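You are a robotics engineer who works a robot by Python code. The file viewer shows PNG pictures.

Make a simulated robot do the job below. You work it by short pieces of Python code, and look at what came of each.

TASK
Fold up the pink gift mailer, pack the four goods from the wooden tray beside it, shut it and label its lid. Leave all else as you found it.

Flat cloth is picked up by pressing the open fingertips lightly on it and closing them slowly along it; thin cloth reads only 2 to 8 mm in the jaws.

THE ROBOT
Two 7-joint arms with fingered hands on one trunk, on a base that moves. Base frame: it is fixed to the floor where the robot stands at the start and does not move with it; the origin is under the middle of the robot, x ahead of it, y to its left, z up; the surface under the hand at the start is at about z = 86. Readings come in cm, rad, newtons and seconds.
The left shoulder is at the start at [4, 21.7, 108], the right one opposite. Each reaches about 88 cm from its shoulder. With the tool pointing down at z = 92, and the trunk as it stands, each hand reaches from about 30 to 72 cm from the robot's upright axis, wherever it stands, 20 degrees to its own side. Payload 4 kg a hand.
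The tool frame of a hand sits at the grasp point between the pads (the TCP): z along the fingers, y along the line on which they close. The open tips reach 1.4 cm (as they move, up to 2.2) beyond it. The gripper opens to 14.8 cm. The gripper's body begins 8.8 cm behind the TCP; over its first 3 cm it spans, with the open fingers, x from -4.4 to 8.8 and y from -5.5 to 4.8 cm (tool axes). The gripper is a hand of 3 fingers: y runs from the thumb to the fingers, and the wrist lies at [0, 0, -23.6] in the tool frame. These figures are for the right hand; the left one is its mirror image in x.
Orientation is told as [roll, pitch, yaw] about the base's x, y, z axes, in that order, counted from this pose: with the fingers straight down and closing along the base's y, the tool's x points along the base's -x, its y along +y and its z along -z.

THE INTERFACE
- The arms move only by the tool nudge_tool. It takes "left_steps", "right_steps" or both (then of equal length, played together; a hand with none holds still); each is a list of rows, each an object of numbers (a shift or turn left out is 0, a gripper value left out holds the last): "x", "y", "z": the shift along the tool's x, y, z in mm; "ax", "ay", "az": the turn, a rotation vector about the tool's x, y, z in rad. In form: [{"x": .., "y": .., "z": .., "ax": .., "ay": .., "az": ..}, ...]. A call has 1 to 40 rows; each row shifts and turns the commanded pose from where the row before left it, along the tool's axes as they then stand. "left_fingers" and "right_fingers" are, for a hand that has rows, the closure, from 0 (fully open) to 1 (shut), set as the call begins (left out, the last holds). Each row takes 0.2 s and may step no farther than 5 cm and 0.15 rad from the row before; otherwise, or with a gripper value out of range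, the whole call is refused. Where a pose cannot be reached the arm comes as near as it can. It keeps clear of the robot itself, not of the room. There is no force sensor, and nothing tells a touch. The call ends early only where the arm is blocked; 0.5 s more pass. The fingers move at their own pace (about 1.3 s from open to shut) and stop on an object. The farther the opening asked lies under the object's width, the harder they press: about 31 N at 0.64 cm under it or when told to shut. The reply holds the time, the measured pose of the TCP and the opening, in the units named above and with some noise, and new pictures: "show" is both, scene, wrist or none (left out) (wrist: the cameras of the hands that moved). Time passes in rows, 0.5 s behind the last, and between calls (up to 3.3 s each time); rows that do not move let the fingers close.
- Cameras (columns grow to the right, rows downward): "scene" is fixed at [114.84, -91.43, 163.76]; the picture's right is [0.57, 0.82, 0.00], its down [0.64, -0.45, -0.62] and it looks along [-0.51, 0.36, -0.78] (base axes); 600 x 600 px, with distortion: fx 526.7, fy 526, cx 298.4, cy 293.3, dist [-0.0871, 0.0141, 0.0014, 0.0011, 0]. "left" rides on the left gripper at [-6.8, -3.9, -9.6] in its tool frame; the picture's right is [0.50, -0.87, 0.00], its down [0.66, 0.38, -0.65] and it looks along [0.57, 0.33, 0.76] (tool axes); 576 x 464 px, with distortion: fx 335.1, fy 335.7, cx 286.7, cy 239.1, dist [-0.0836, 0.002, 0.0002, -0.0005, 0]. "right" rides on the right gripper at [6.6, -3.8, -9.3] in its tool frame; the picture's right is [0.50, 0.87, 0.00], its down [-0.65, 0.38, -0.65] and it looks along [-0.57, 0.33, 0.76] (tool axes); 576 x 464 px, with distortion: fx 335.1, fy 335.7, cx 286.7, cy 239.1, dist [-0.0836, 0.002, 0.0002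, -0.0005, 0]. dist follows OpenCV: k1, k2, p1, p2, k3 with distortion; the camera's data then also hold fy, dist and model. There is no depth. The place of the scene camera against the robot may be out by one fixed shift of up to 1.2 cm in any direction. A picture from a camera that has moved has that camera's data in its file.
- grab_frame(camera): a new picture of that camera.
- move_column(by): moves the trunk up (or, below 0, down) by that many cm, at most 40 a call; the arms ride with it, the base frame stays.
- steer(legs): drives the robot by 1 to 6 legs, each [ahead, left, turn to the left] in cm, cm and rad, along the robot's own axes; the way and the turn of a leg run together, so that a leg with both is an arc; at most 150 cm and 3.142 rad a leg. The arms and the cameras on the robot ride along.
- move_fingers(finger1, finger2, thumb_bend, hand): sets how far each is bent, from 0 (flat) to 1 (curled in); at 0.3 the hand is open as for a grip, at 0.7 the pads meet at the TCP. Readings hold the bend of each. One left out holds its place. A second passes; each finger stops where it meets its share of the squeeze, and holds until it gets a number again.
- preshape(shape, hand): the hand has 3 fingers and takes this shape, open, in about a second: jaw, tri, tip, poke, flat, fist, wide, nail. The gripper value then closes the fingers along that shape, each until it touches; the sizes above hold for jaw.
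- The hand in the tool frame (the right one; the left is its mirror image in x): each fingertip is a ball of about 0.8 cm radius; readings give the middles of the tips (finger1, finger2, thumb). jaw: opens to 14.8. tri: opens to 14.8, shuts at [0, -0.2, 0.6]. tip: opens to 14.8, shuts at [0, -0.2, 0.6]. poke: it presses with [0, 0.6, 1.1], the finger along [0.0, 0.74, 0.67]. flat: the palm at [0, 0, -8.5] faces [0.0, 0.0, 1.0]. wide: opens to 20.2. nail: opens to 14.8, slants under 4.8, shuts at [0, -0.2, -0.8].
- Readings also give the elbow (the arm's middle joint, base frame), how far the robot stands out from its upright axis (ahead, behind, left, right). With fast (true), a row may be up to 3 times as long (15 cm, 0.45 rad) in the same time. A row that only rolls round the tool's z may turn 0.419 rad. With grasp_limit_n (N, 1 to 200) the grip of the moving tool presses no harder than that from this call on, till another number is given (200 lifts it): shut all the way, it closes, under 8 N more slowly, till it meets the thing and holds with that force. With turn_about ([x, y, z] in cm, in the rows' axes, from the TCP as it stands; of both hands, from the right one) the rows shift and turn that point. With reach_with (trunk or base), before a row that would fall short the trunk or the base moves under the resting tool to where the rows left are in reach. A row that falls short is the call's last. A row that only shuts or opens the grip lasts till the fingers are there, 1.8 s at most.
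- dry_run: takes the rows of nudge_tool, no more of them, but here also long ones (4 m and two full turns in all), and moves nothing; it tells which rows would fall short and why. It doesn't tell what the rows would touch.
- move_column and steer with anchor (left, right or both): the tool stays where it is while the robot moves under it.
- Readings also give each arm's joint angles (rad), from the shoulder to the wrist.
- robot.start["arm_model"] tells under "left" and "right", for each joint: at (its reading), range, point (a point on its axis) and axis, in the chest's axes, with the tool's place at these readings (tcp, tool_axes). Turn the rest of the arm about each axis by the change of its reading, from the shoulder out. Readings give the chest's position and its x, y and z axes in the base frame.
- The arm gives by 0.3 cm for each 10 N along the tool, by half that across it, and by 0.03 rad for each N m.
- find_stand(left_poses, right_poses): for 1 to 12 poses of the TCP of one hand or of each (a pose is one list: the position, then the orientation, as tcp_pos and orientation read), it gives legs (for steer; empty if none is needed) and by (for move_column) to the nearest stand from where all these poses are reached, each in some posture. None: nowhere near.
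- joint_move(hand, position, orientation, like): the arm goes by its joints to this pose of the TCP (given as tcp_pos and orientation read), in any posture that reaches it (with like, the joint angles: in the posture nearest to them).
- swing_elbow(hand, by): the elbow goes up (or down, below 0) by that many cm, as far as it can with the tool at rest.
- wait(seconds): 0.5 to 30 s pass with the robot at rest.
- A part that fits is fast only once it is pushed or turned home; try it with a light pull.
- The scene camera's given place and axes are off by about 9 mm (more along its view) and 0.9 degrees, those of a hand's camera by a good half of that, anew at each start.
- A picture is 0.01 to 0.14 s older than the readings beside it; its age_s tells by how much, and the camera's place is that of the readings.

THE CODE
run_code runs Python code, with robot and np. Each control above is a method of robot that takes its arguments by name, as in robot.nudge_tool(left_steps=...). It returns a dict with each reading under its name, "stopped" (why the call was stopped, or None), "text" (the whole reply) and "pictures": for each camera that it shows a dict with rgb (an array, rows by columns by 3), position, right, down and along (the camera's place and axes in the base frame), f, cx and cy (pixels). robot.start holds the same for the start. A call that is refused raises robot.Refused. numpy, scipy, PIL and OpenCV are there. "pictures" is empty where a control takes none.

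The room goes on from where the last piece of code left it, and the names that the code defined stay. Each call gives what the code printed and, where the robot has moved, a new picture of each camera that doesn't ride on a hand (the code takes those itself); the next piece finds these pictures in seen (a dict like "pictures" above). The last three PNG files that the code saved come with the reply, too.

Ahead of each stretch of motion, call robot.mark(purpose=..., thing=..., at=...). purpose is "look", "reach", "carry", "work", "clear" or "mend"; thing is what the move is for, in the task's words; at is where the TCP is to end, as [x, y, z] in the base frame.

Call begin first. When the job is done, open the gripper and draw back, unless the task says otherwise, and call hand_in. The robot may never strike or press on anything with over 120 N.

Request:
begin()

```text
The code runs in /workdir/runs/start0.
clock: 0.0
left_tcp_pos: [50.42, -1.23, 106.17]
left_orientation: [0.002, 0.001, 0.0]
left_finger_gap: 14.83
left_shape: jaw
left_bend: [0.3, 0.3, 0.3]
left_fingertips: [[-7.08, 4.1, 0.62], [7.13, 4.16, 0.58], [0.08, -8.24, 0.51]]
left_joint angles: [2.105, 0.112, -1.73, 1.258, -1.714, 2.021, -1.119]
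left_elbow: [35.82, 22.83, 126.17]
right_tcp_pos: [33.45, -45.9, 99.35]
right_orientation: [0.002, 0.001, 0.0]
right_finger_gap: 14.8
right_shape: jaw
right_bend: [0.3, 0.3, 0.3]
right_fingertips: [[7.11, 4.09, 0.59], [-7.13, 4.11, 0.6], [0.02, -8.27, 0.53]]
right_joint angles: [0.014, 2.288, -0.159, 1.991, -1.333, 1.414, 1.398]
right_elbow: [6.66, -49.52, 131.64]
trunk travel left (down, up): [-25.0, 25.6]
robot x, y, heading: [-0.02, -0.2, 0.0]
stands out: [59.9, 27.6, 29.5, 57.2]
chest position: [0.46, -0.18, 108.04]
chest axes: [[1.0, 0.0, -0.0037], [0.0, 1.0, 0.0019], [0.0037, -0.0019, 1.0]]
at 0 s; pictures: scene
```

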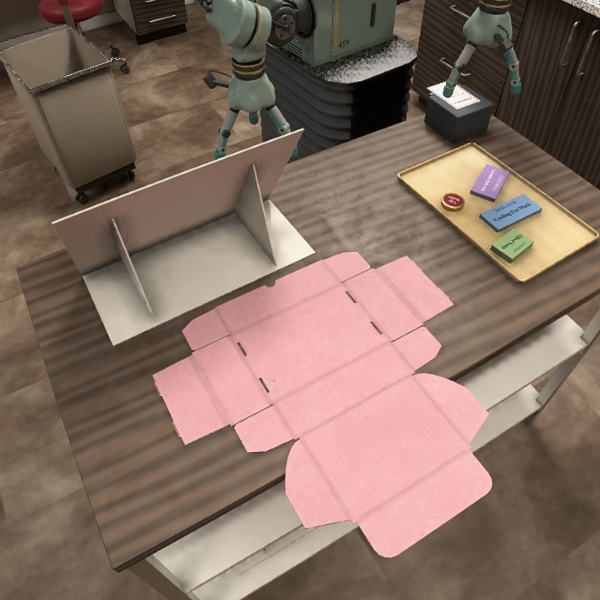

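```python
import numpy as np, cv2
from PIL import Image
print(robot.start.keys())
print(robot.start['text'] if 'text' in robot.start else '')
for k,v in robot.start.items():
    if k not in ('pictures','text'): print(k, v)
P={}
for c in ['scene','left','right']:
    r=robot.grab_frame(camera=c)
    p=r['pictures'][c]; P[c]=p
    print(c,{k:v for k,v in p.items() if k!='rgb'})
    im=Image.fromarray(p['rgb'])
    im=im.resize((im.width*2,im.height*2),Image.LANCZOS)
    im.save(f'{c}0.png')
```

```text
dict_keys(['stopped', 'text', 'clock', 'left_tcp_pos', 'left_orientation', 'left_finger_gap', 'left_shape', 'left_bend', 'left_fingertips', 'left_joint angles', 'left_elbow', 'right_tcp_pos', 'right_orientation', 'right_finger_gap', 'right_shape', 'right_bend', 'right_fingertips', 'right_joint angles', 'right_elbow', 'trunk travel left (down, up)', 'robot x, y, heading', 'stands out', 'chest position', 'chest axes', 'pictures', 'arm_model'])
clock: 0.0
left_tcp_pos: [50.42, -1.23, 106.17]
left_orientation: [0.002, 0.001, 0.0]
left_finger_gap: 14.83
left_shape: jaw
left_bend: [0.3, 0.3, 0.3]
left_fingertips: [[-7.08, 4.1, 0.62], [7.13, 4.16, 0.58], [0.08, -8.24, 0.51]]
left_joint angles: [2.105, 0.112, -1.73, 1.258, -1.714, 2.021, -1.119]
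left_elbow: [35.82, 22.83, 126.17]
right_tcp_pos: [33.45, -45.9, 99.35]
right_orientation: [0.002, 0.001, 0.0]
right_finger_gap: 14.8
right_shape: jaw
right_bend: [0.3, 0.3, 0.3]
right_fingertips: [[7.11, 4.09, 0.59], [-7.13, 4.11, 0.6], [0.02, -8.27, 0.53]]
right_joint angles: [0.014, 2.288, -0.159, 1.991, -1.333, 1.414, 1.398]
right_elbow: [6.66, -49.52, 131.64]
trunk travel left (down, up): [-25.0, 25.6]
robot x, y, heading: [-0.02, -0.2, 0.0]
stands out: [59.9, 27.6, 29.5, 57.2]
chest position: [0.46, -0.18, 108.04]
chest axes: [[1.0, 0.0, -0.0037], [0.0, 1.0, 0.0019], [0.0037, -0.0019, 1.0]]
stopped None
clock 0.0
left_tcp_pos [50.42, -1.23, 106.17]
left_orientation [0.002, 0.001, 0.0]
left_finger_gap 14.83
left_shape jaw
left_bend [0.3, 0.3, 0.3]
left_fingertips [[-7.08, 4.1, 0.62], [7.13, 4.16, 0.58], [0.08, -8.24, 0.51]]
left_joint angles [2.105, 0.112, -1.73, 1.258, -1.714, 2.021, -1.119]
left_elbow [35.82, 22.83, 126.17]
right_tcp_pos [33.45, -45.9, 99.35]
right_orientation [0.002, 0.001, 0.0]
right_finger_gap 14.8
right_shape jaw
right_bend [0.3, 0.3, 0.3]
right_fingertips [[7.11, 4.09, 0.59], [-7.13, 4.11, 0.6], [0.02, -8.27, 0.53]]
right_joint angles [0.014, 2.288, -0.159, 1.991, -1.333, 1.414, 1.398]
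right_elbow [6.66, -49.52, 131.64]
trunk travel left (down, up) [-25.0, 25.6]
robot x, y, heading [-0.02, -0.2, 0.0]
stands out [59.9, 27.6, 29.5, 57.2]
chest position [0.46, -0.18, 108.04]
chest axes [[1.0, 0.0, -0.0037], [0.0, 1.0, 0.0019], [0.0037, -0.0019, 1.0]]
arm_model {'left': {'at': [2.10452, 0.111, -1.73049, 1.25856, -1.71339, 2.02074, -1.11841], 'range': [[-1.15192, 2.96706], [-0.40143, 2.56563], [-2.56563, 2.56563], [0.03491, 2.51327], [-2.86234, 2.86234], [-2.86234, 2.86234], [-3.00197, 3.00197]], 'point': [[3.6, 14.85, 0.07], [3.6, 21.86, 0.05], [12.96, 23.09, 5.63], [35.31, 22.99, 18.39], [41.41, 16.22, 20.64], [49.51, -0.77, 22.18], [49.55, -0.78, 16.68]], 'axis': [[0.0, -1.0, 0.0019], [-0.5119, 0.0016, 0.859], [-0.8537, -0.1118, -0.5086], [0.4903, 0.1564, -0.8574], [-0.4291, 0.8996, -0.0813], [0.3753, 0.7802, 0.5004], [-0.0065, 0.0028, 1.0]], 'slides': [False, False, False, False, False, False, False], 'tcp': [49.66, -0.83, -1.39], 'tool_axes': [[-1.0, 0.0, -0.0065], [0.0, 1.0, -0.0028], [0.0065, -0.0028, -1.0]]}, 'right': {'at': [0.01396, 2.28848, -0.159, 1.99177, -1.33396, 1.41407, 1.39766], 'range': [[-1.15192, 2.96706], [-0.40143, 2.56563], [-2.56563, 2.56563], [0.03491, 2.51327], [-2.86234, 2.86234], [-2.86234, 2.86234], [-3.00197, 3.00197]], 'point': [[3.6, -14.44, 0.12], [3.6, -21.45, 0.14], [3.48, -29.69, 7.36], [6.15, -49.23, 23.9], [15.41, -49.54, 22.37], [32.55, -45.53, 15.53], [32.59, -45.54, 10.03]], 'axis': [[0.0, -1.0, 0.0019], [-0.9998, 0.0, -0.0176], [-0.0116, -0.752, 0.659], [0.1452, 0.6508, 0.7452], [0.9077, 0.2121, -0.362], [0.1522, 0.852, -0.501], [0.0062, -0.002, -1.0]], 'slides': [False, False, False, False, False, False, False], 'tcp': [32.7, -45.58, -8.04], 'tool_axes': [[-1.0, -0.0002, -0.0062], [-0.0002, 1.0, -0.002], [0.0062,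 -0.002, -1.0]]}}
scene {'position': array([114.84, -91.43, 163.76]), 'right': array([0.5719, 0.8203, 0.    ]), 'down': array([ 0.6422, -0.4478, -0.6221]), 'along': array([-0.5103,  0.3558, -0.7829]), 'f': 526.7, 'cx': 298.4, 'cy': 293.3, 'fy': 526.0, 'dist': array([-0.0871,  0.0141,  0.0014,  0.0011,  0.    ]), 'model': 'radial', 'age_s': 0.118}
left {'position': array([ 57.15,  -5.1 , 115.7 ]), 'right': array([-0.4995, -0.8663, -0.0012]), 'down': array([-0.655 ,  0.3767,  0.655 ]), 'along': array([-0.5669,  0.3279, -0.7556]), 'f': 335.1, 'cx': 286.7, 'cy': 239.1, 'fy': 335.7, 'dist': array([-0.0836,  0.002 ,  0.0002, -0.0005,  0.    ]), 'model': 'radial', 'age_s': 0.121}
right {'position': array([ 26.68, -49.85, 108.66]), 'right': array([-0.5016,  0.8651,  0.0032]), 'down': array([0.6549, 0.3773, 0.6548]), 'along': array([ 0.5652,  0.3306, -0.7558]), 'f': 335.1, 'cx': 286.7, 'cy': 239.1, 'fy': 335.7, 'dist': array([-0.0836,  0.002 ,  0.0002, -0.0005,  0.    ]), 'model': 'radial', 'age_s': 0.113}
at 0 s; pictures: scene0.png, left0.png, right0.png
```

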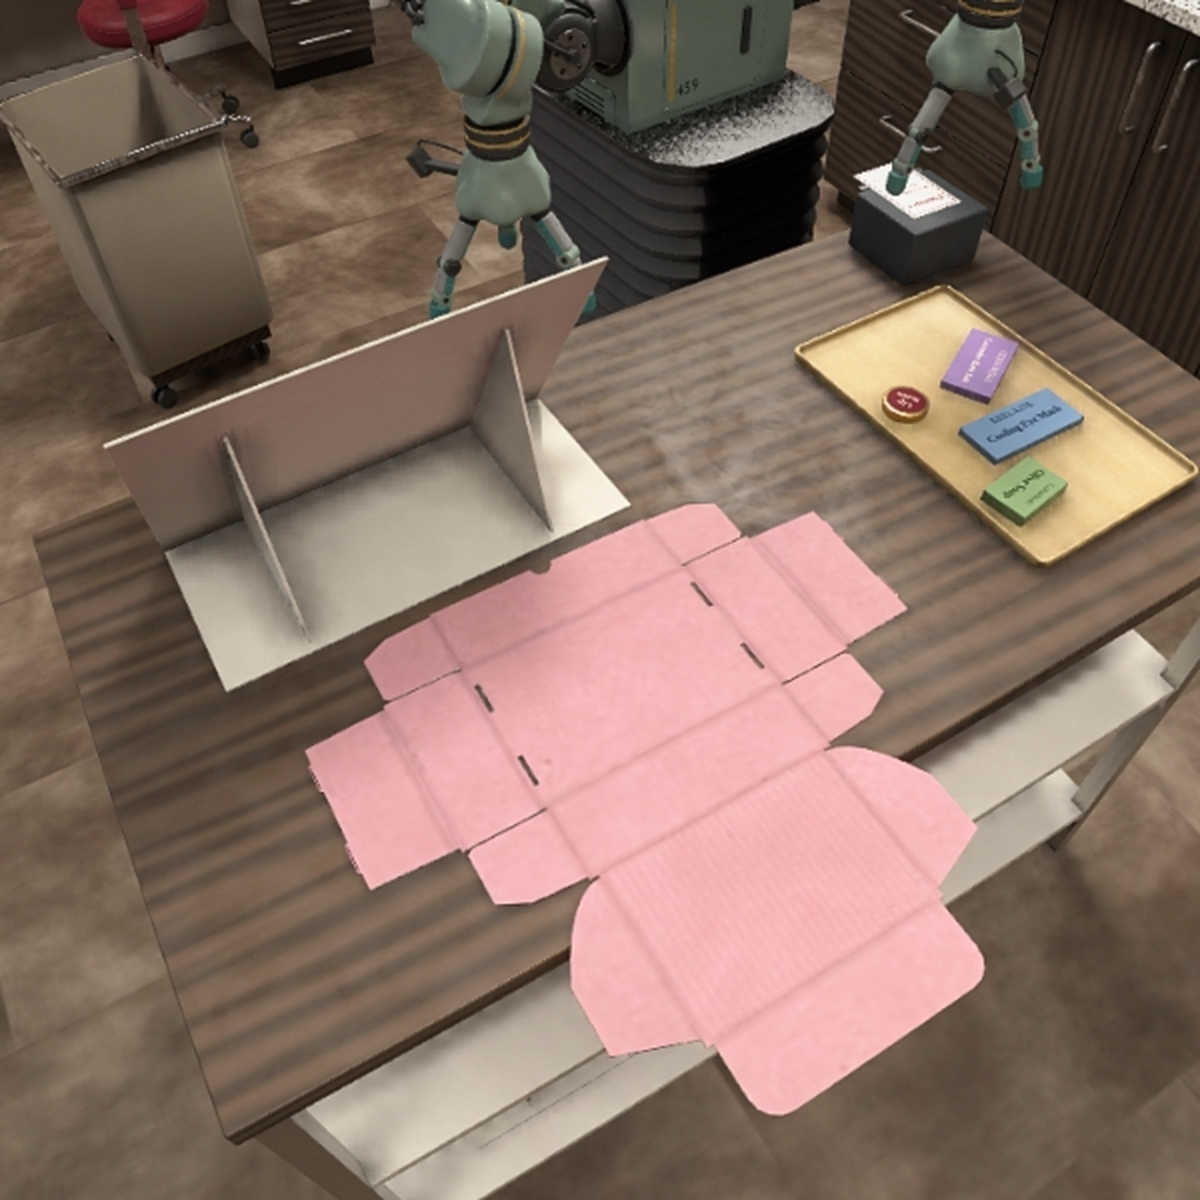

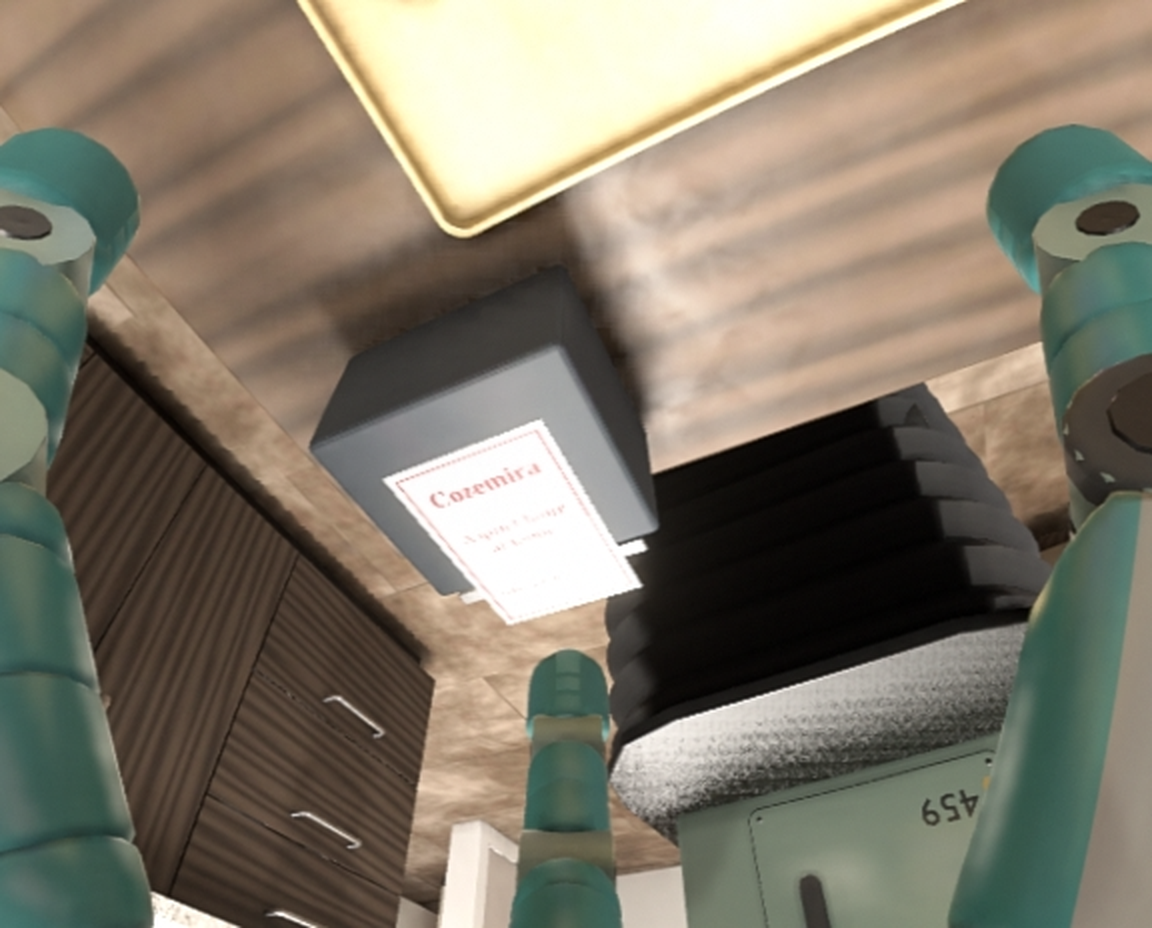

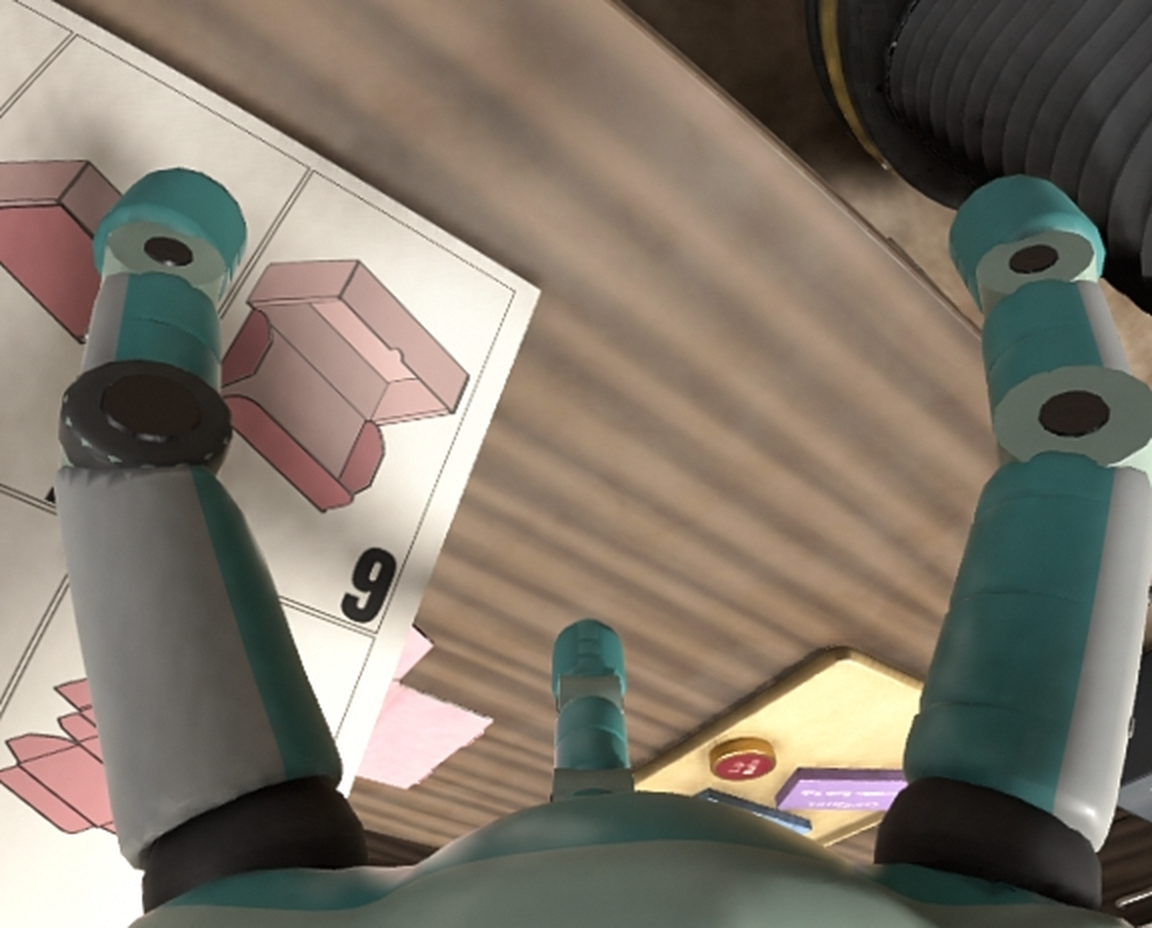

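```python
def K(p): return np.array([[p['f'],0,p['cx']],[0,p.get('fy',p['f']),p['cy']],[0,0,1.]])
def Rm(p):
    R=np.array([p['right'],p['down'],p['along']],float)
    u,s,vt=np.linalg.svd(R); return u@vt
def proj(p,X):
    X=np.atleast_2d(np.array(X,float))
    Xc=(X-p['position'])@Rm(p).T
    x=Xc[:,0]/Xc[:,2]; y=Xc[:,1]/Xc[:,2]
    k1,k2,p1,p2,k3=p['dist']
    r2=x*x+y*y; d=1+k1*r2+k2*r2*r2+k3*r2**3
    xd=x*d+2*p1*x*y+p2*(r2+2*x*x); yd=y*d+p1*(r2+2*y*y)+2*p2*x*y
    uv=np.stack([p['f']*xd+p['cx'],p['fy']*yd+p['cy']],1)
    uv[(Xc[:,2]<=0)|(r2>2.2)]=-1e4
    return uv
def ray(p,uv):
    uv=np.atleast_2d(np.array(uv,float))
    n=cv2.undistortPointsIter(uv.reshape(-1,1,2),K(p),np.array(p['dist'],float),None,None,(3,100,1e-9)).reshape(-1,2)
    d=np.c_[n,np.ones(len(n))]@Rm(p)
    return d/np.linalg.norm(d,axis=1,keepdims=True)
def onz(p,uv,z):
    d=ray(p,uv); t=(z-p['position'][2])/d[:,2]
    return p['position']+d*t[:,None]
def ortho(p,z,x0,x1,y0,y1,s=10,grid=5,name=None):
    # image: up = +x, left = +y  (as the robot sees it)
    xs=np.arange(x1,x0,-1/s); ys=np.arange(y1,y0,-1/s)
    X,Y=np.meshgrid(xs,ys,indexing='ij')
    uv=proj(p,np.c_[X.ravel(),Y.ravel(),np.full(X.size,z)]).astype(np.float32)
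    im=cv2.remap(p['rgb'],uv[:,0].reshape(X.shape),uv[:,1].reshape(X.shape),cv2.INTER_CUBIC)
    im=np.ascontiguousarray(im)
    if grid:
        ov=im.copy()
        for x in np.arange(np.ceil(x0/grid)*grid,x1,grid):
            r=int(round((x1-x)*s)); cv2.line(ov,(0,r),(im.shape[1],r),(0,255,255),1)
        for y in np.arange(np.ceil(y0/grid)*grid,y1,grid):
            c=int(round((y1-y)*s)); cv2.line(ov,(c,0),(c,im.shape[0]),(0,255,255),1)
        im=cv2.addWeighted(ov,0.3,im,0.7,0)
        for x in np.arange(np.ceil(x0/grid)*grid,x1,grid):
            r=int(round((x1-x)*s)); cv2.putText(im,f'{x:g}',(2,r-2),0,0.4,(255,255,0),1)
        for y in np.arange(np.ceil(y0/grid)*grid,y1,grid):
            c=int(round((y1-y)*s)); cv2.putText(im,f'{y:g}',(c+2,12),0,0.4,(255,255,0),1)
    if name: Image.fromarray(im).save(name)
    return im
def crop(p,u0,v0,u1,v1,s,name,pts=None):
    im=Image.fromarray(p['rgb']).crop((u0,v0,u1,v1)).resize((int((u1-u0)*s),int((v1-v0)*s)),Image.BICUBIC)
    a=np.array(im)
    if pts is not None:
        for q in proj(p,pts):
            cv2.circle(a,(int((q[0]+.5-u0)*s),int((q[1]+.5-v0)*s)),3,(0,0,255),-1)
    Image.fromarray(a).save(name); return a
ortho(P['scene'],86,20,115,-95,25,10,5,'o.png')
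crop(P['scene'],130,230,510,570,3.2,'c.png')
Image.fromarray(P['right']['rgb'][::-1,::-1]).resize((1152,928),Image.LANCZOS).save('r.png')
```

```text
at 0 s; pictures: o.png, c.png, r.png
```

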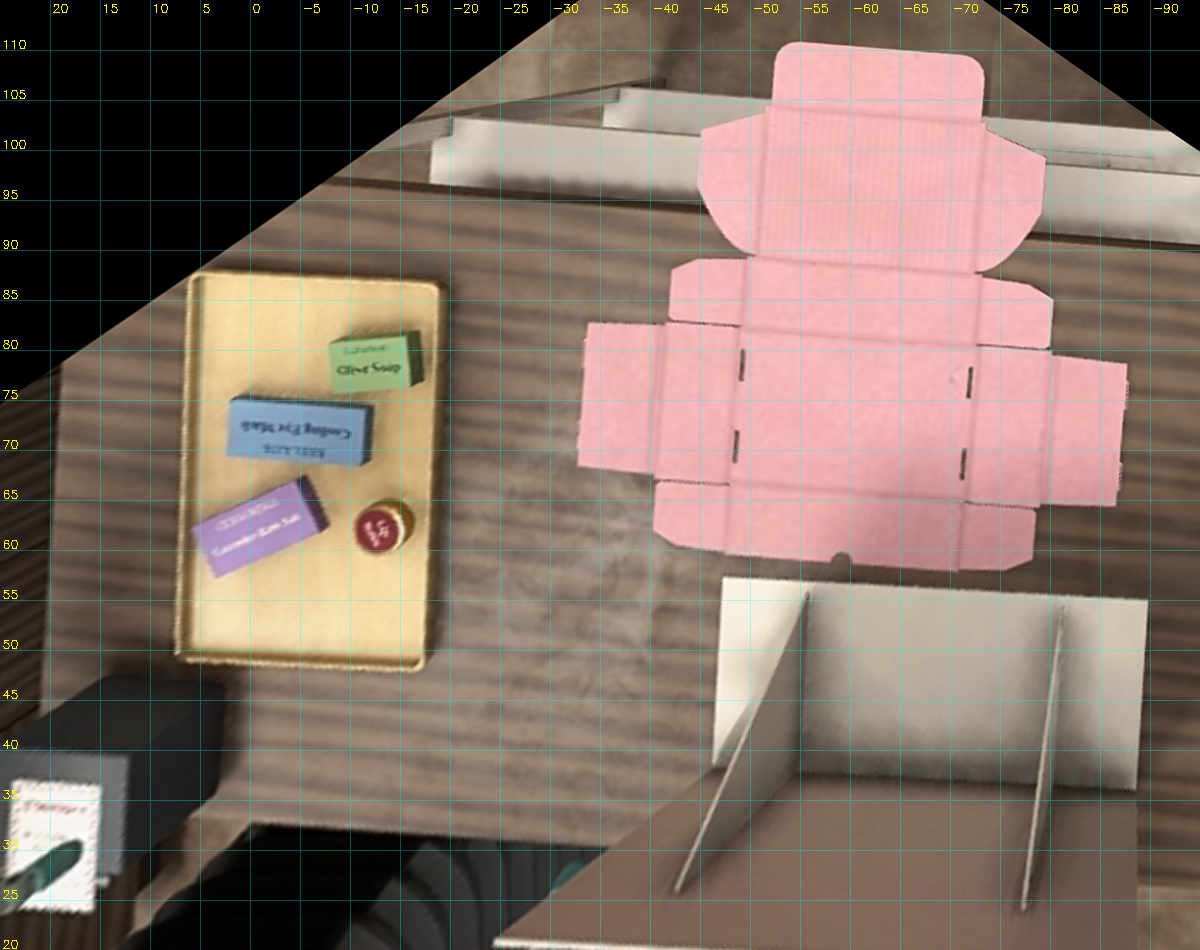

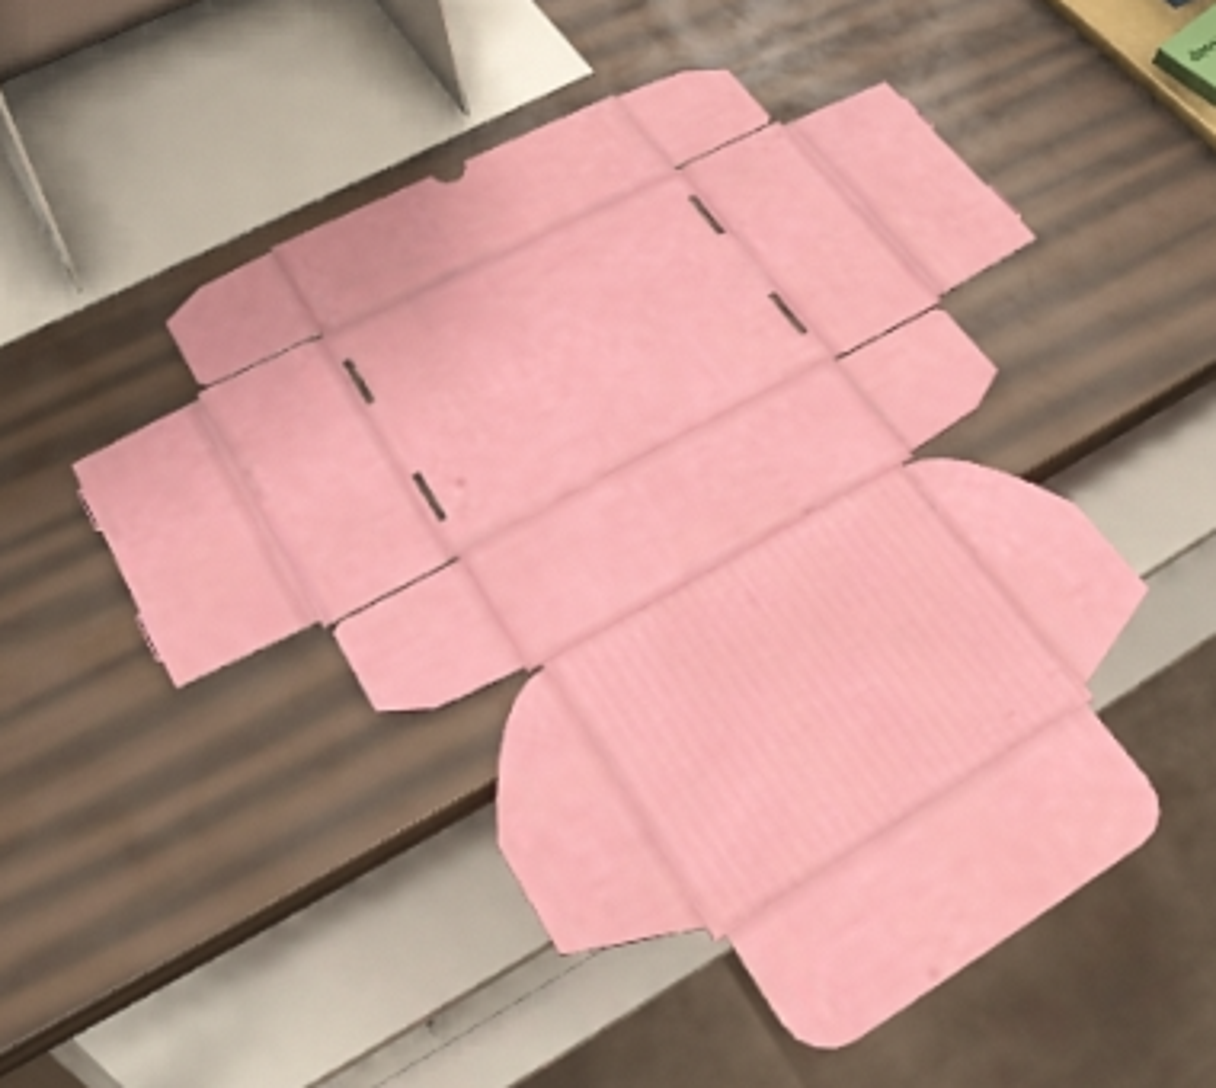

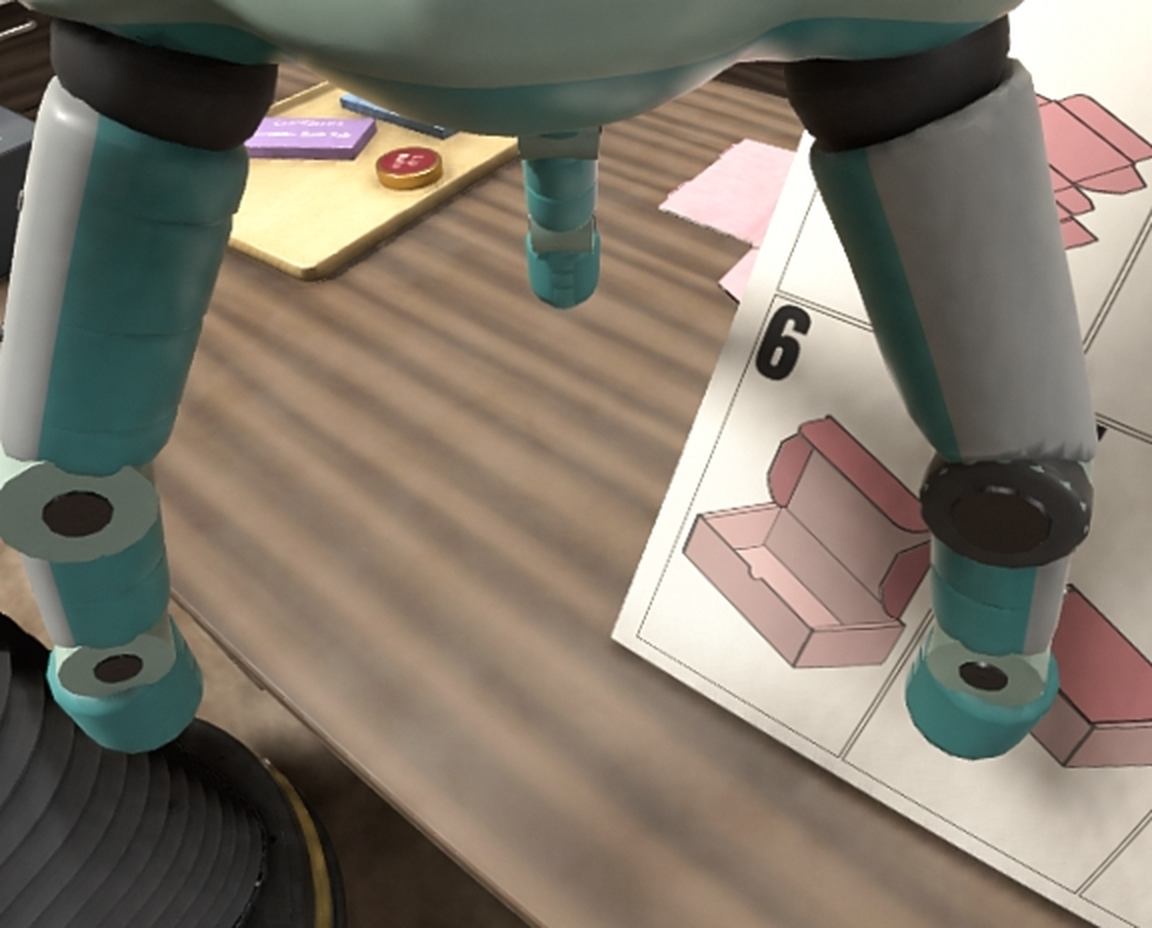

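```python
def avg(c,n=8):
    ps=[robot.grab_frame(camera=c)['pictures'][c] for i in range(n)]
    p=dict(ps[-1]); p['rgb']=np.clip(np.mean([q['rgb'].astype(float) for q in ps],0)+.5,0,255).astype(np.uint8)
    for k in ['position','right','down','along']: p[k]=np.mean([q[k] for q in ps],0)
    return p
S0=avg('scene');L0=avg('left');R0=avg('right')
print(robot.grab_frame(camera='scene')['clock'] if 'clock' in robot.grab_frame(camera='scene') else None)
def tri(obs):
    A=np.zeros((3,3));b=np.zeros(3)
    for p,uv in obs:
        d=ray(p,uv)[0];M=np.eye(3)-np.outer(d,d);A+=M;b+=M@p['position']
    X=np.linalg.solve(A,b)
    res=[np.linalg.norm(np.cross(X-p['position'],ray(p,uv)[0])) for p,uv in obs]
    return X.round(2),np.round(res,2)
np.set_printoptions(precision=2,suppress=True,linewidth=150)
print('table corners',onz(S0,[[17,269],[115,569],[599,290],[493,117]],86))
print('tray corner NR',tri([(S0,(397,176)),(R0,(420,323))]))
print('tray corner NL',tri([(S0,(472,142)),(L0,(230,118))]))
print('blank corner',tri([(S0,(406.5,255.5)),(R0,(246,359.5))]))
print('stand bottom',tri([(S0,(269,199)),(R0,(270,145))]))
print('bin wheels',onz(S0,[[82,202],[131,178]],0),'cabinet',onz(S0,[[415,107],[598,190],[137,42],[186,32]],0))
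ortho(S0,0,-220,160,-220,200,2.5,20,'o.png')
ortho(S0,86,50,115,-95,-25,17,5,'c.png')
```

```text
None
table corners [[  26.54  -98.99   86.  ]
 [  89.24 -104.12   86.  ]
 [  96.91   -7.56   86.  ]
 [  44.56   20.39   86.  ]]
tray corner NR (array([ 48.33, -17.43,  84.97]), array([0.65, 0.65]))
tray corner NL (array([50.67,  4.49, 87.99]), array([0.3, 0.3]))
blank corner (array([ 67.81, -32.21,  84.35]), array([0.58, 0.58]))
stand bottom (array([ 37.09, -45.25,  84.48]), array([0.04, 0.04]))
bin wheels [[-95.44 -69.16   0.  ]
 [-98.06 -42.94   0.  ]] cabinet [[ -64.79  114.08    0.  ]
 [  38.66  140.      0.  ]
 [-231.88   17.64    0.  ]
 [-224.9    51.05    0.  ]]
at 0 s; pictures: o.png, c.png
```

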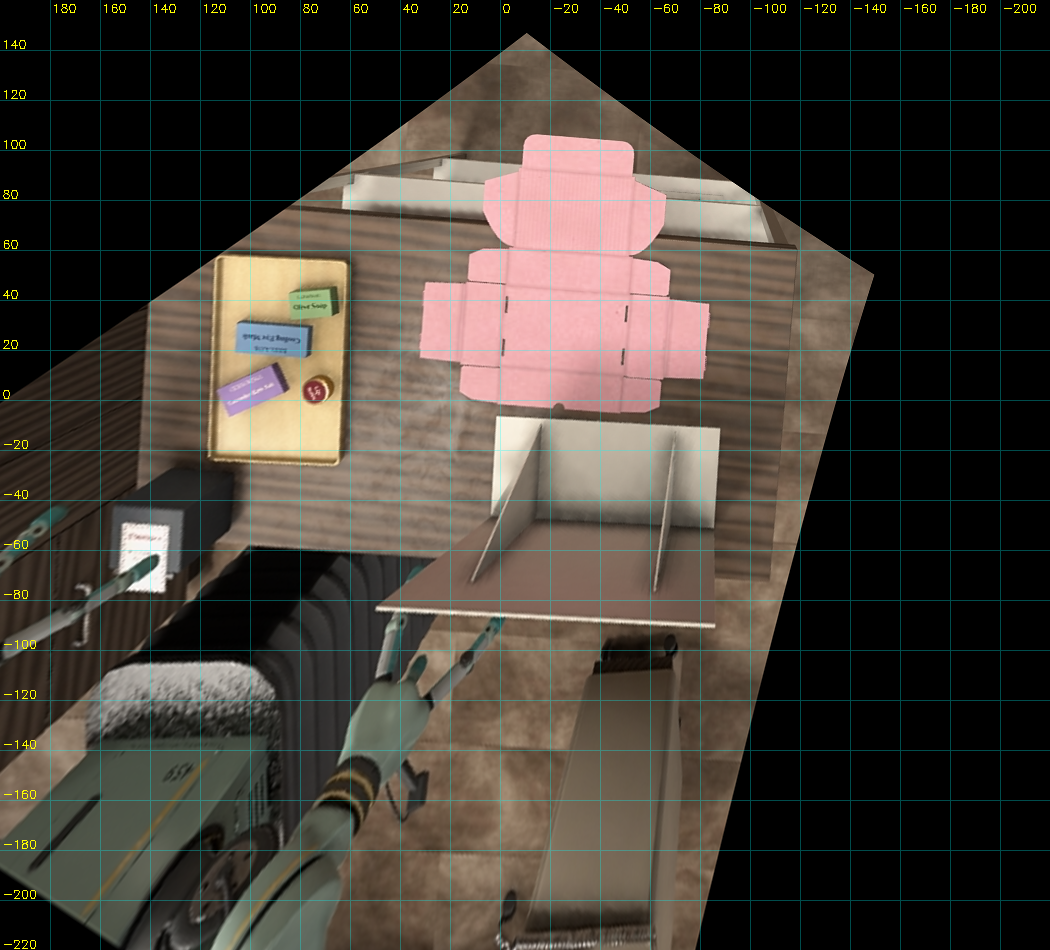

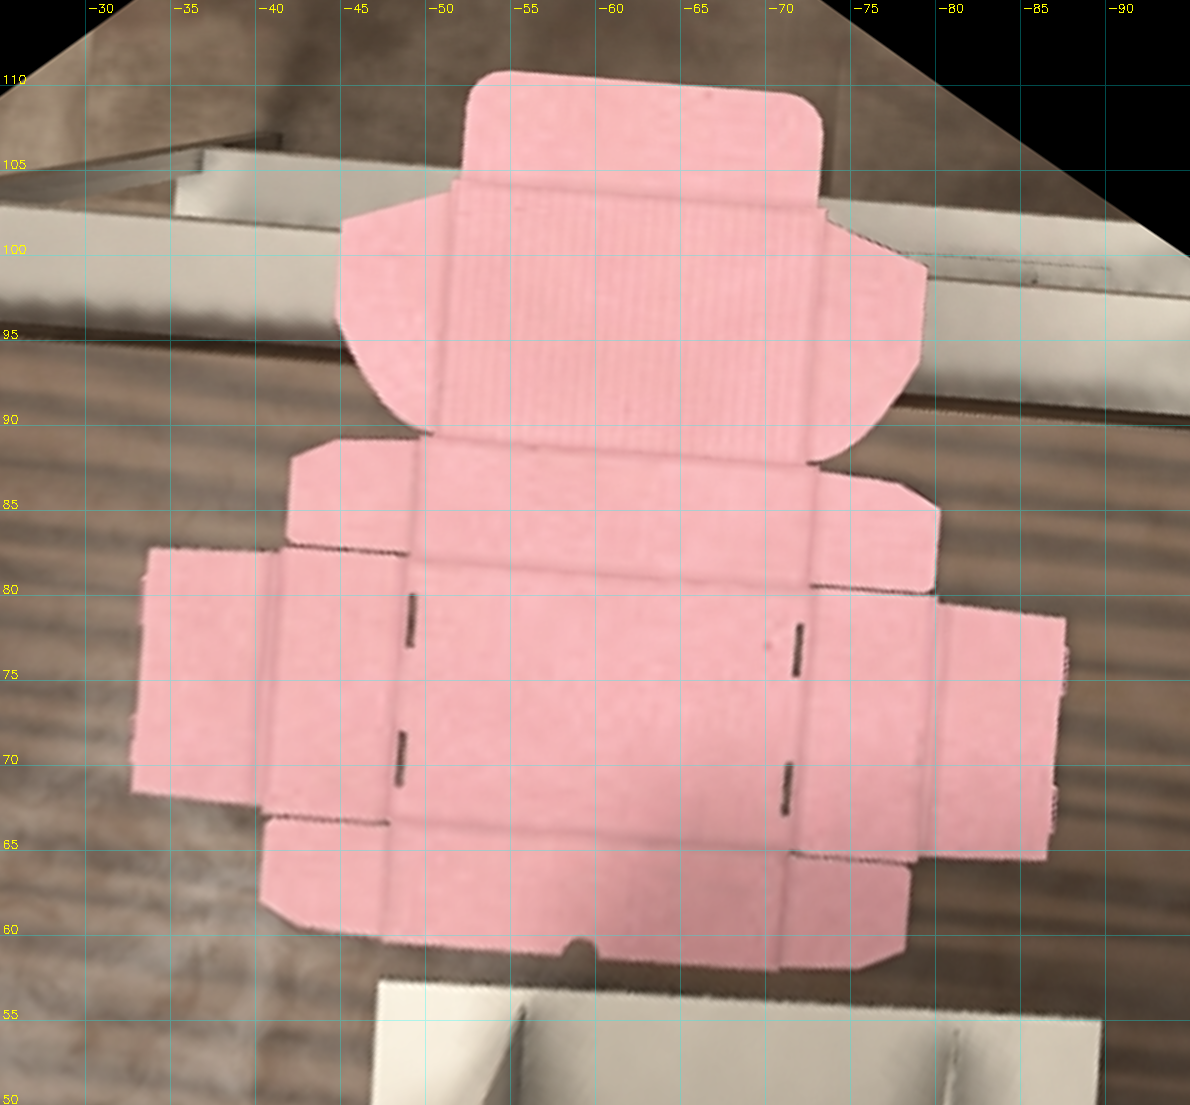

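```python
from scipy.spatial.transform import Rotation as Ro, Slerp
from scipy.interpolate import CubicSpline, PchipInterpolator
RREF=np.diag([-1.,1,-1]); D=np.deg2rad
def Rof(rpy): return Ro.from_euler('xyz',rpy).as_matrix()@RREF
def rpyof(R): return Ro.from_matrix(R@RREF).as_euler('xyz')
def rot(ax,a): ax=np.array(ax,float); return Ro.from_rotvec(ax/np.linalg.norm(ax)*a).as_matrix()
def Rz(a): return rot([0,0,1],a)
ST=dict(robot.start)
def meas(h,r=None):
    r=r or ST; return np.array(r[h+'_tcp_pos'],float),Rof(r[h+'_orientation'])
CMD={h:meas(h) for h in ('left','right')}
def rows_from(start,poses):
    p,R=start; rows=[]
    for q,Q in poses:
        d=R.T@(q-p)*10; w=Ro.from_matrix(R.T@Q).as_rotvec()
        rows.append(dict(x=float(d[0]),y=float(d[1]),z=float(d[2]),ax=float(w[0]),ay=float(w[1]),az=float(w[2])))
        p,R=q,Q
    return rows
def dense(way,m=40):
    # smooth curve through way points (pos pchip, rot slerp), returns dense list
    ps=np.array([w[0] for w in way],float); Rs=Ro.from_matrix(np.array([w[1] for w in way]))
    L=[0]
    for i in range(1,len(way)):
        L.append(L[-1]+max(np.linalg.norm(ps[i]-ps[i-1])/4.5,(Rs[i-1].inv()*Rs[i]).magnitude()/0.135,1e-3))
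    t=np.concatenate([np.linspace(L[i],L[i+1],m,endpoint=False) for i in range(len(L)-1)]+[[L[-1]]])
    P_=PchipInterpolator(L,ps)(t) if len(way)>2 else np.array([np.interp(t,L,ps[:,k]) for k in range(3)]).T
    return P_,Slerp(L,Rs)(t)
def timed(way,v=4.5,w=0.135,n=None,ease=True):
    P_,R_=dense(way)
    c=np.maximum(np.linalg.norm(np.diff(P_,axis=0),axis=1)/v,(R_[:-1].inv()*R_[1:]).magnitude()/w)+1e-9
    s=np.r_[0,np.cumsum(c)]
    nmin=max(1,int(np.ceil(s[-1]+(1.0 if ease and s[-1]>1.5 else 0))))
    n=max(n or 0,nmin)
    wt=np.ones(n)
    if ease and n>=3: wt[0]=wt[-1]=0.5
    ss=np.cumsum(wt)/wt.sum()*s[-1]; ss[-1]=s[-1]
    sl=Slerp(s,R_)
    return [(np.array([np.interp(x,s,P_[:,k]) for k in range(3)]),sl([min(x,s[-1])]).as_matrix()[0]) for x in ss]
def plan(left=None,right=None,v=4.5,w=0.135,start=None):
    start=start or CMD
    ways={h:[start[h]]+[(np.array(a,float),b) for a,b in x] for h,x in (('left',left),('right',right)) if x}
    n=max(len(timed(x,v,w)) for x in ways.values())
    return {h:timed(x,v,w,n) for h,x in ways.items()}
def dry(pl):
    n=len(next(iter(pl.values()))); k=int(np.ceil(n/40))
    kw={h+'_steps':rows_from(CMD[h],(x[::-1][::k])[::-1]) for h,x in pl.items()}
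    r=robot.dry_run(**kw); print(r['text']); return r
PIC={}
def report(r):
    global ST
    ST={**ST,**r}
    for h in ('left','right'):
        p,R=meas(h); e=p-CMD[h][0]; a=Ro.from_matrix(R@CMD[h][1].T).as_rotvec()
        print(h,'pos',p,'err',e,'rot err',a.round(3).tolist(),'gap',ST[h+'_finger_gap'],'bend',ST[h+'_bend'],'q',ST[h+'_joint angles'])
    extra=[l for l in r['text'].split('\n') if not any(l.startswith(k) for k in ('clock','left_','right_','trunk travel','robot x','stands out','chest'))]
    print('t',r.get('clock'),'stopped:',r['stopped'],extra)
def run(pl,lf=None,rf=None,quiet=False,**kw):
    n=len(next(iter(pl.values())))
    for i in range(0,n,40):
        a={h+'_steps':rows_from(CMD[h],x[i:i+40]) for h,x in pl.items()}
        if i==0:
            if lf is not None: a['left_fingers']=lf
            if rf is not None: a['right_fingers']=rf
        r=robot.nudge_tool(**a,**kw)
        for h,x in pl.items(): CMD[h]=x[i:i+40][-1]
        if r['stopped']: break
    report(r); return r
def snap(*cams,s=2,n=3,flip=False):
    for c in cams:
        PIC[c]=avg(c,n); a=PIC[c]['rgb']
        if flip and c!='scene': a=a[::-1,::-1]
        Image.fromarray(a).resize((int(a.shape[1]*s),int(a.shape[0]*s)),Image.BICUBIC).save(c+'.png')
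d=ray(S0,(303,129))[0]; print('card top',S0['position']+d*(-46.5-S0['position'][1])/d[1])
print('cabinet base',onz(L0,[[45,172],[212,340]],0))
# right: camera azimuth -20, tilt up 17 deg
az=D(-22); Rr=rot([np.sin(az),-np.cos(az),0],D(17))@Rof([0,0,az-D(30)])
Rl=Rof([0,0,D(45)])
pl=plan(left=[([38,12,118],Rl)],right=[([29,-45.5,110],Rof([0,0,D(-15)])),([24,-46,120],Rr)])
print(len(pl['left']),Rr@np.array([-.57,.33,.76])); dry(pl);
```

```text
card top [ 51.75 -46.5  111.48]
cabinet base [[ 50.7  112.37  -0.  ]
 [-78.79 127.58   0.  ]]
9 [ 0.79 -0.32 -0.53]
every row is in reach
left fingertips at the last pose, as now bent (base frame): [[40.0, 20.0, 117.4], [30.0, 10.0, 117.4], [43.7, 6.3, 117.4]]
right fingertips at the last pose, as now bent (base frame): [[23.0, -37.9, 118.4], [31.3, -48.9, 122.0], [17.7, -51.1, 118.4]]
at 0 s; pictures: scene
```

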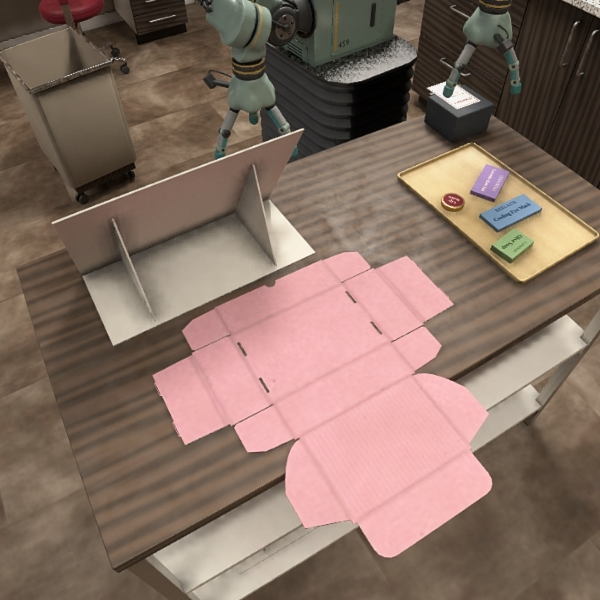

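```python
robot.mark(purpose='look',thing='folding guide and the way round the table to the mailer',at=[24,-46,120])
r=run(pl)
snap('right','left',flip=True)
```

```text
left pos [ 38.01  11.97 117.97] err [ 0.01 -0.03 -0.03] rot err [0.001, 0.002, -0.002] gap 14.83 bend [0.3, 0.3, 0.3] q [2.41, 0.492, -1.653, 1.646, -1.634, 2.288, -0.398]
right pos [ 23.87 -45.98 120.21] err [-0.13  0.02  0.21] rot err [-0.0, 0.002, -0.001] gap 14.8 bend [0.3, 0.3, 0.3] q [0.59, 2.354, 0.005, 1.894, -1.548, 2.066, 1.984]
t 3.2 stopped: None ["left joints allow a turn about the tool's z of: [2.618, -3.665]", "right joints allow a turn about the tool's z of: [1.047, -4.887]"]
at 3 s; pictures: scene, right.png, left.png
```

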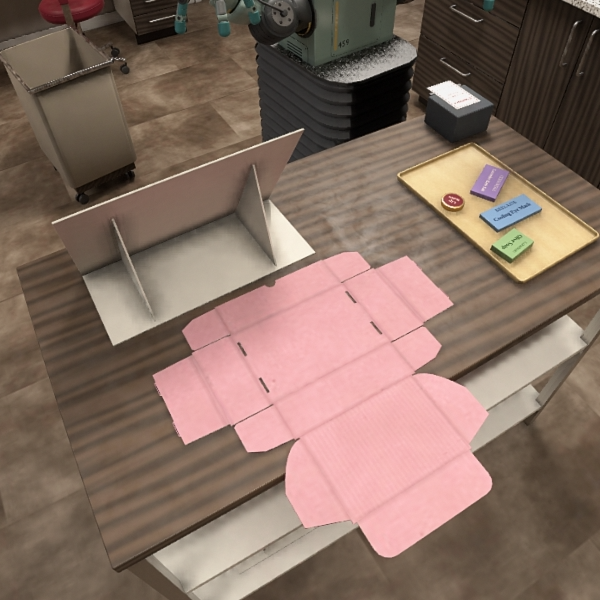

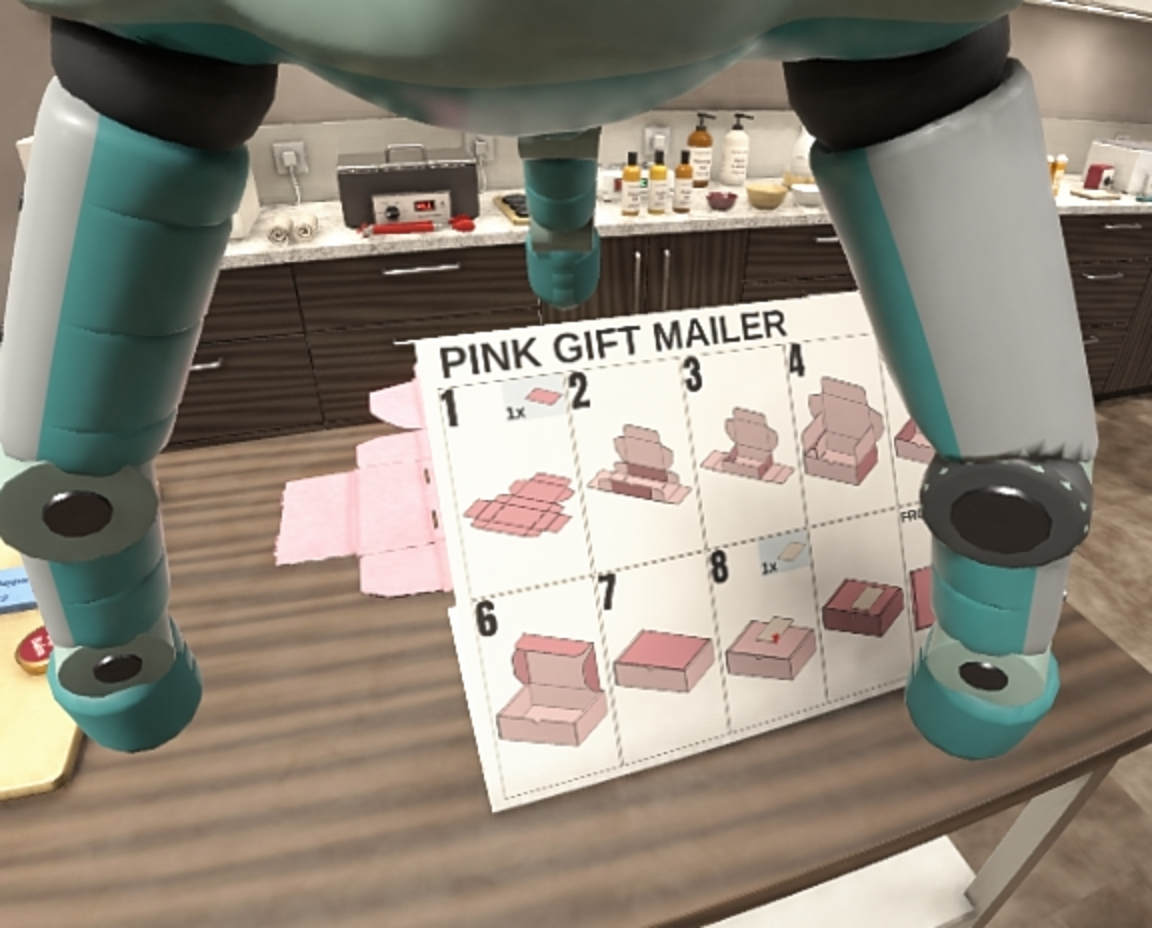

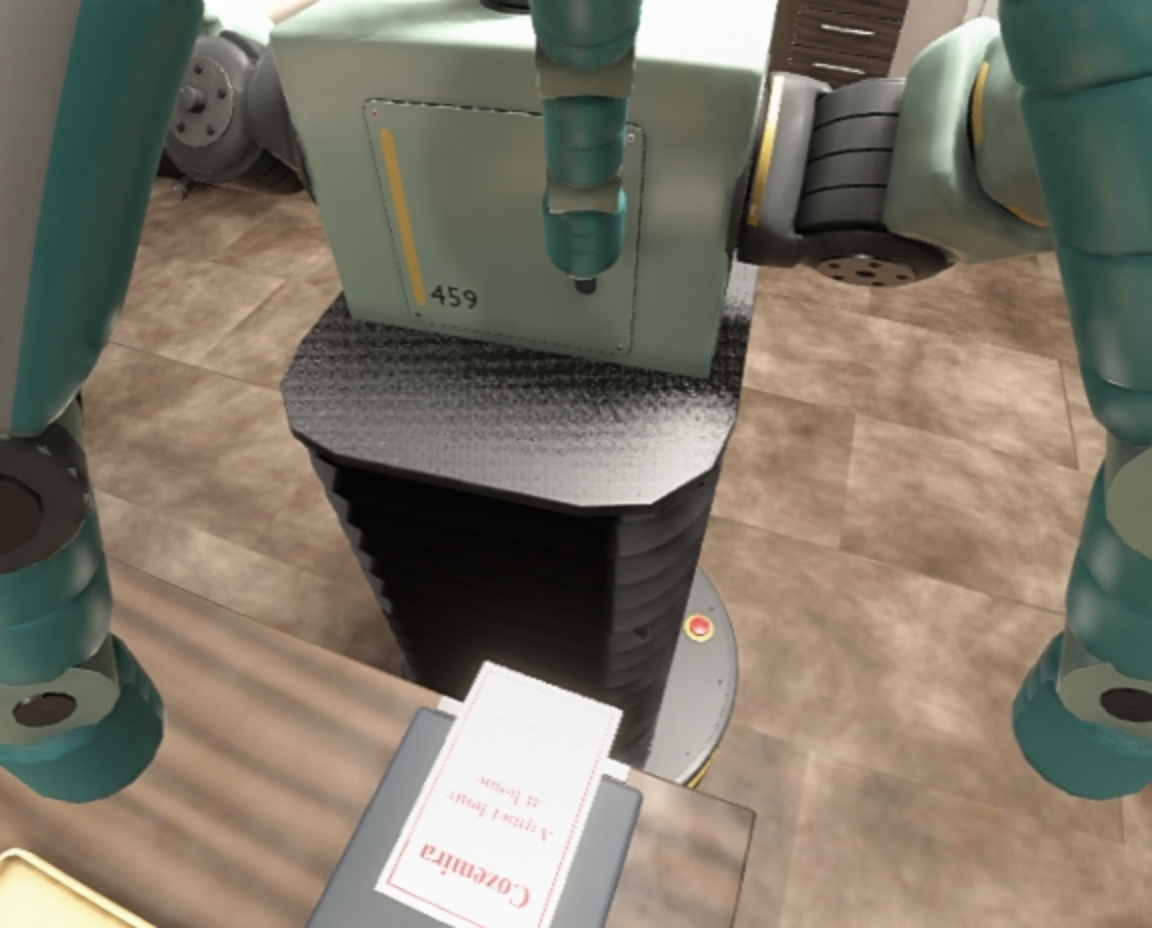

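```python
R1=avg('right',10); L1=avg('left',10)
def unflip(u,v,s=2): return (575-(u+.5)/s+.5, 463-(v+.5)/s+.5)
print('floor line of the counter',onz(R1,[unflip(1100,400),unflip(1150,392)],0))
for z in (86,90,92): print(z,onz(R1,[unflip(225,258),unflip(600,225),unflip(1150,207)],z))
def planeview(p,o,a,b,w,h,s,name):
    A,B=np.meshgrid(np.arange(0,w,1/s),np.arange(0,h,1/s))
    X=o+A.reshape(-1,1)*a+B.reshape(-1,1)*b
    uv=proj(p,X).astype(np.float32)
    im=cv2.remap(p['rgb'],uv[:,0].reshape(A.shape),uv[:,1].reshape(A.shape),cv2.INTER_CUBIC)
    Image.fromarray(im).save(name)
a=np.array([-np.sin(D(4.5)),-np.cos(D(4.5)),0]); b=np.array([-14.3,1.1,-25.5]); b/=np.linalg.norm(b)
planeview(R1,np.array([52,-44,112.]),a,b,48,33,26,'c.png')
print('label corners',tri([(L1,unflip(486,662)),(S0,(441,80))]),tri([(L1,unflip(375,888)),(L0,(271,210))]),tri([(L1,unflip(486,662)),(L0,(321,293))]),tri([(L1,unflip(621,712)),(L0,(255,312))]))
print('table corner',onz(L1,unflip(755,812),86))
ortho(R1,0,-20,260,-260,120,3,20,'o.png')
```

```text
floor line of the counter [[ 153.34 -340.34    0.  ]
 [ 149.29 -372.44    0.  ]]
86 [[ 176.16  -24.02   86.  ]
 [ 168.26 -110.61   86.  ]
 [ 142.43 -298.55   86.  ]]
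90 [[ 160.31  -25.8    90.  ]
 [ 153.19 -103.91   90.  ]
 [ 129.88 -273.45   90.  ]]
92 [[ 152.39  -26.69   92.  ]
 [ 145.65 -100.56   92.  ]
 [ 123.61 -260.9    92.  ]]
label corners (array([34.77,  6.83, 96.73]), array([0.83, 0.83])) (array([43.96,  4.24, 93.38]), array([0.21, 0.21])) (array([32.45,  5.37, 93.25]), array([0.26, 0.26])) (array([33.24, 12.96, 93.35]), array([0.25, 0.25]))
table corner [[34.62 21.61 86.  ]]
at 3 s; pictures: c.png, o.png
```

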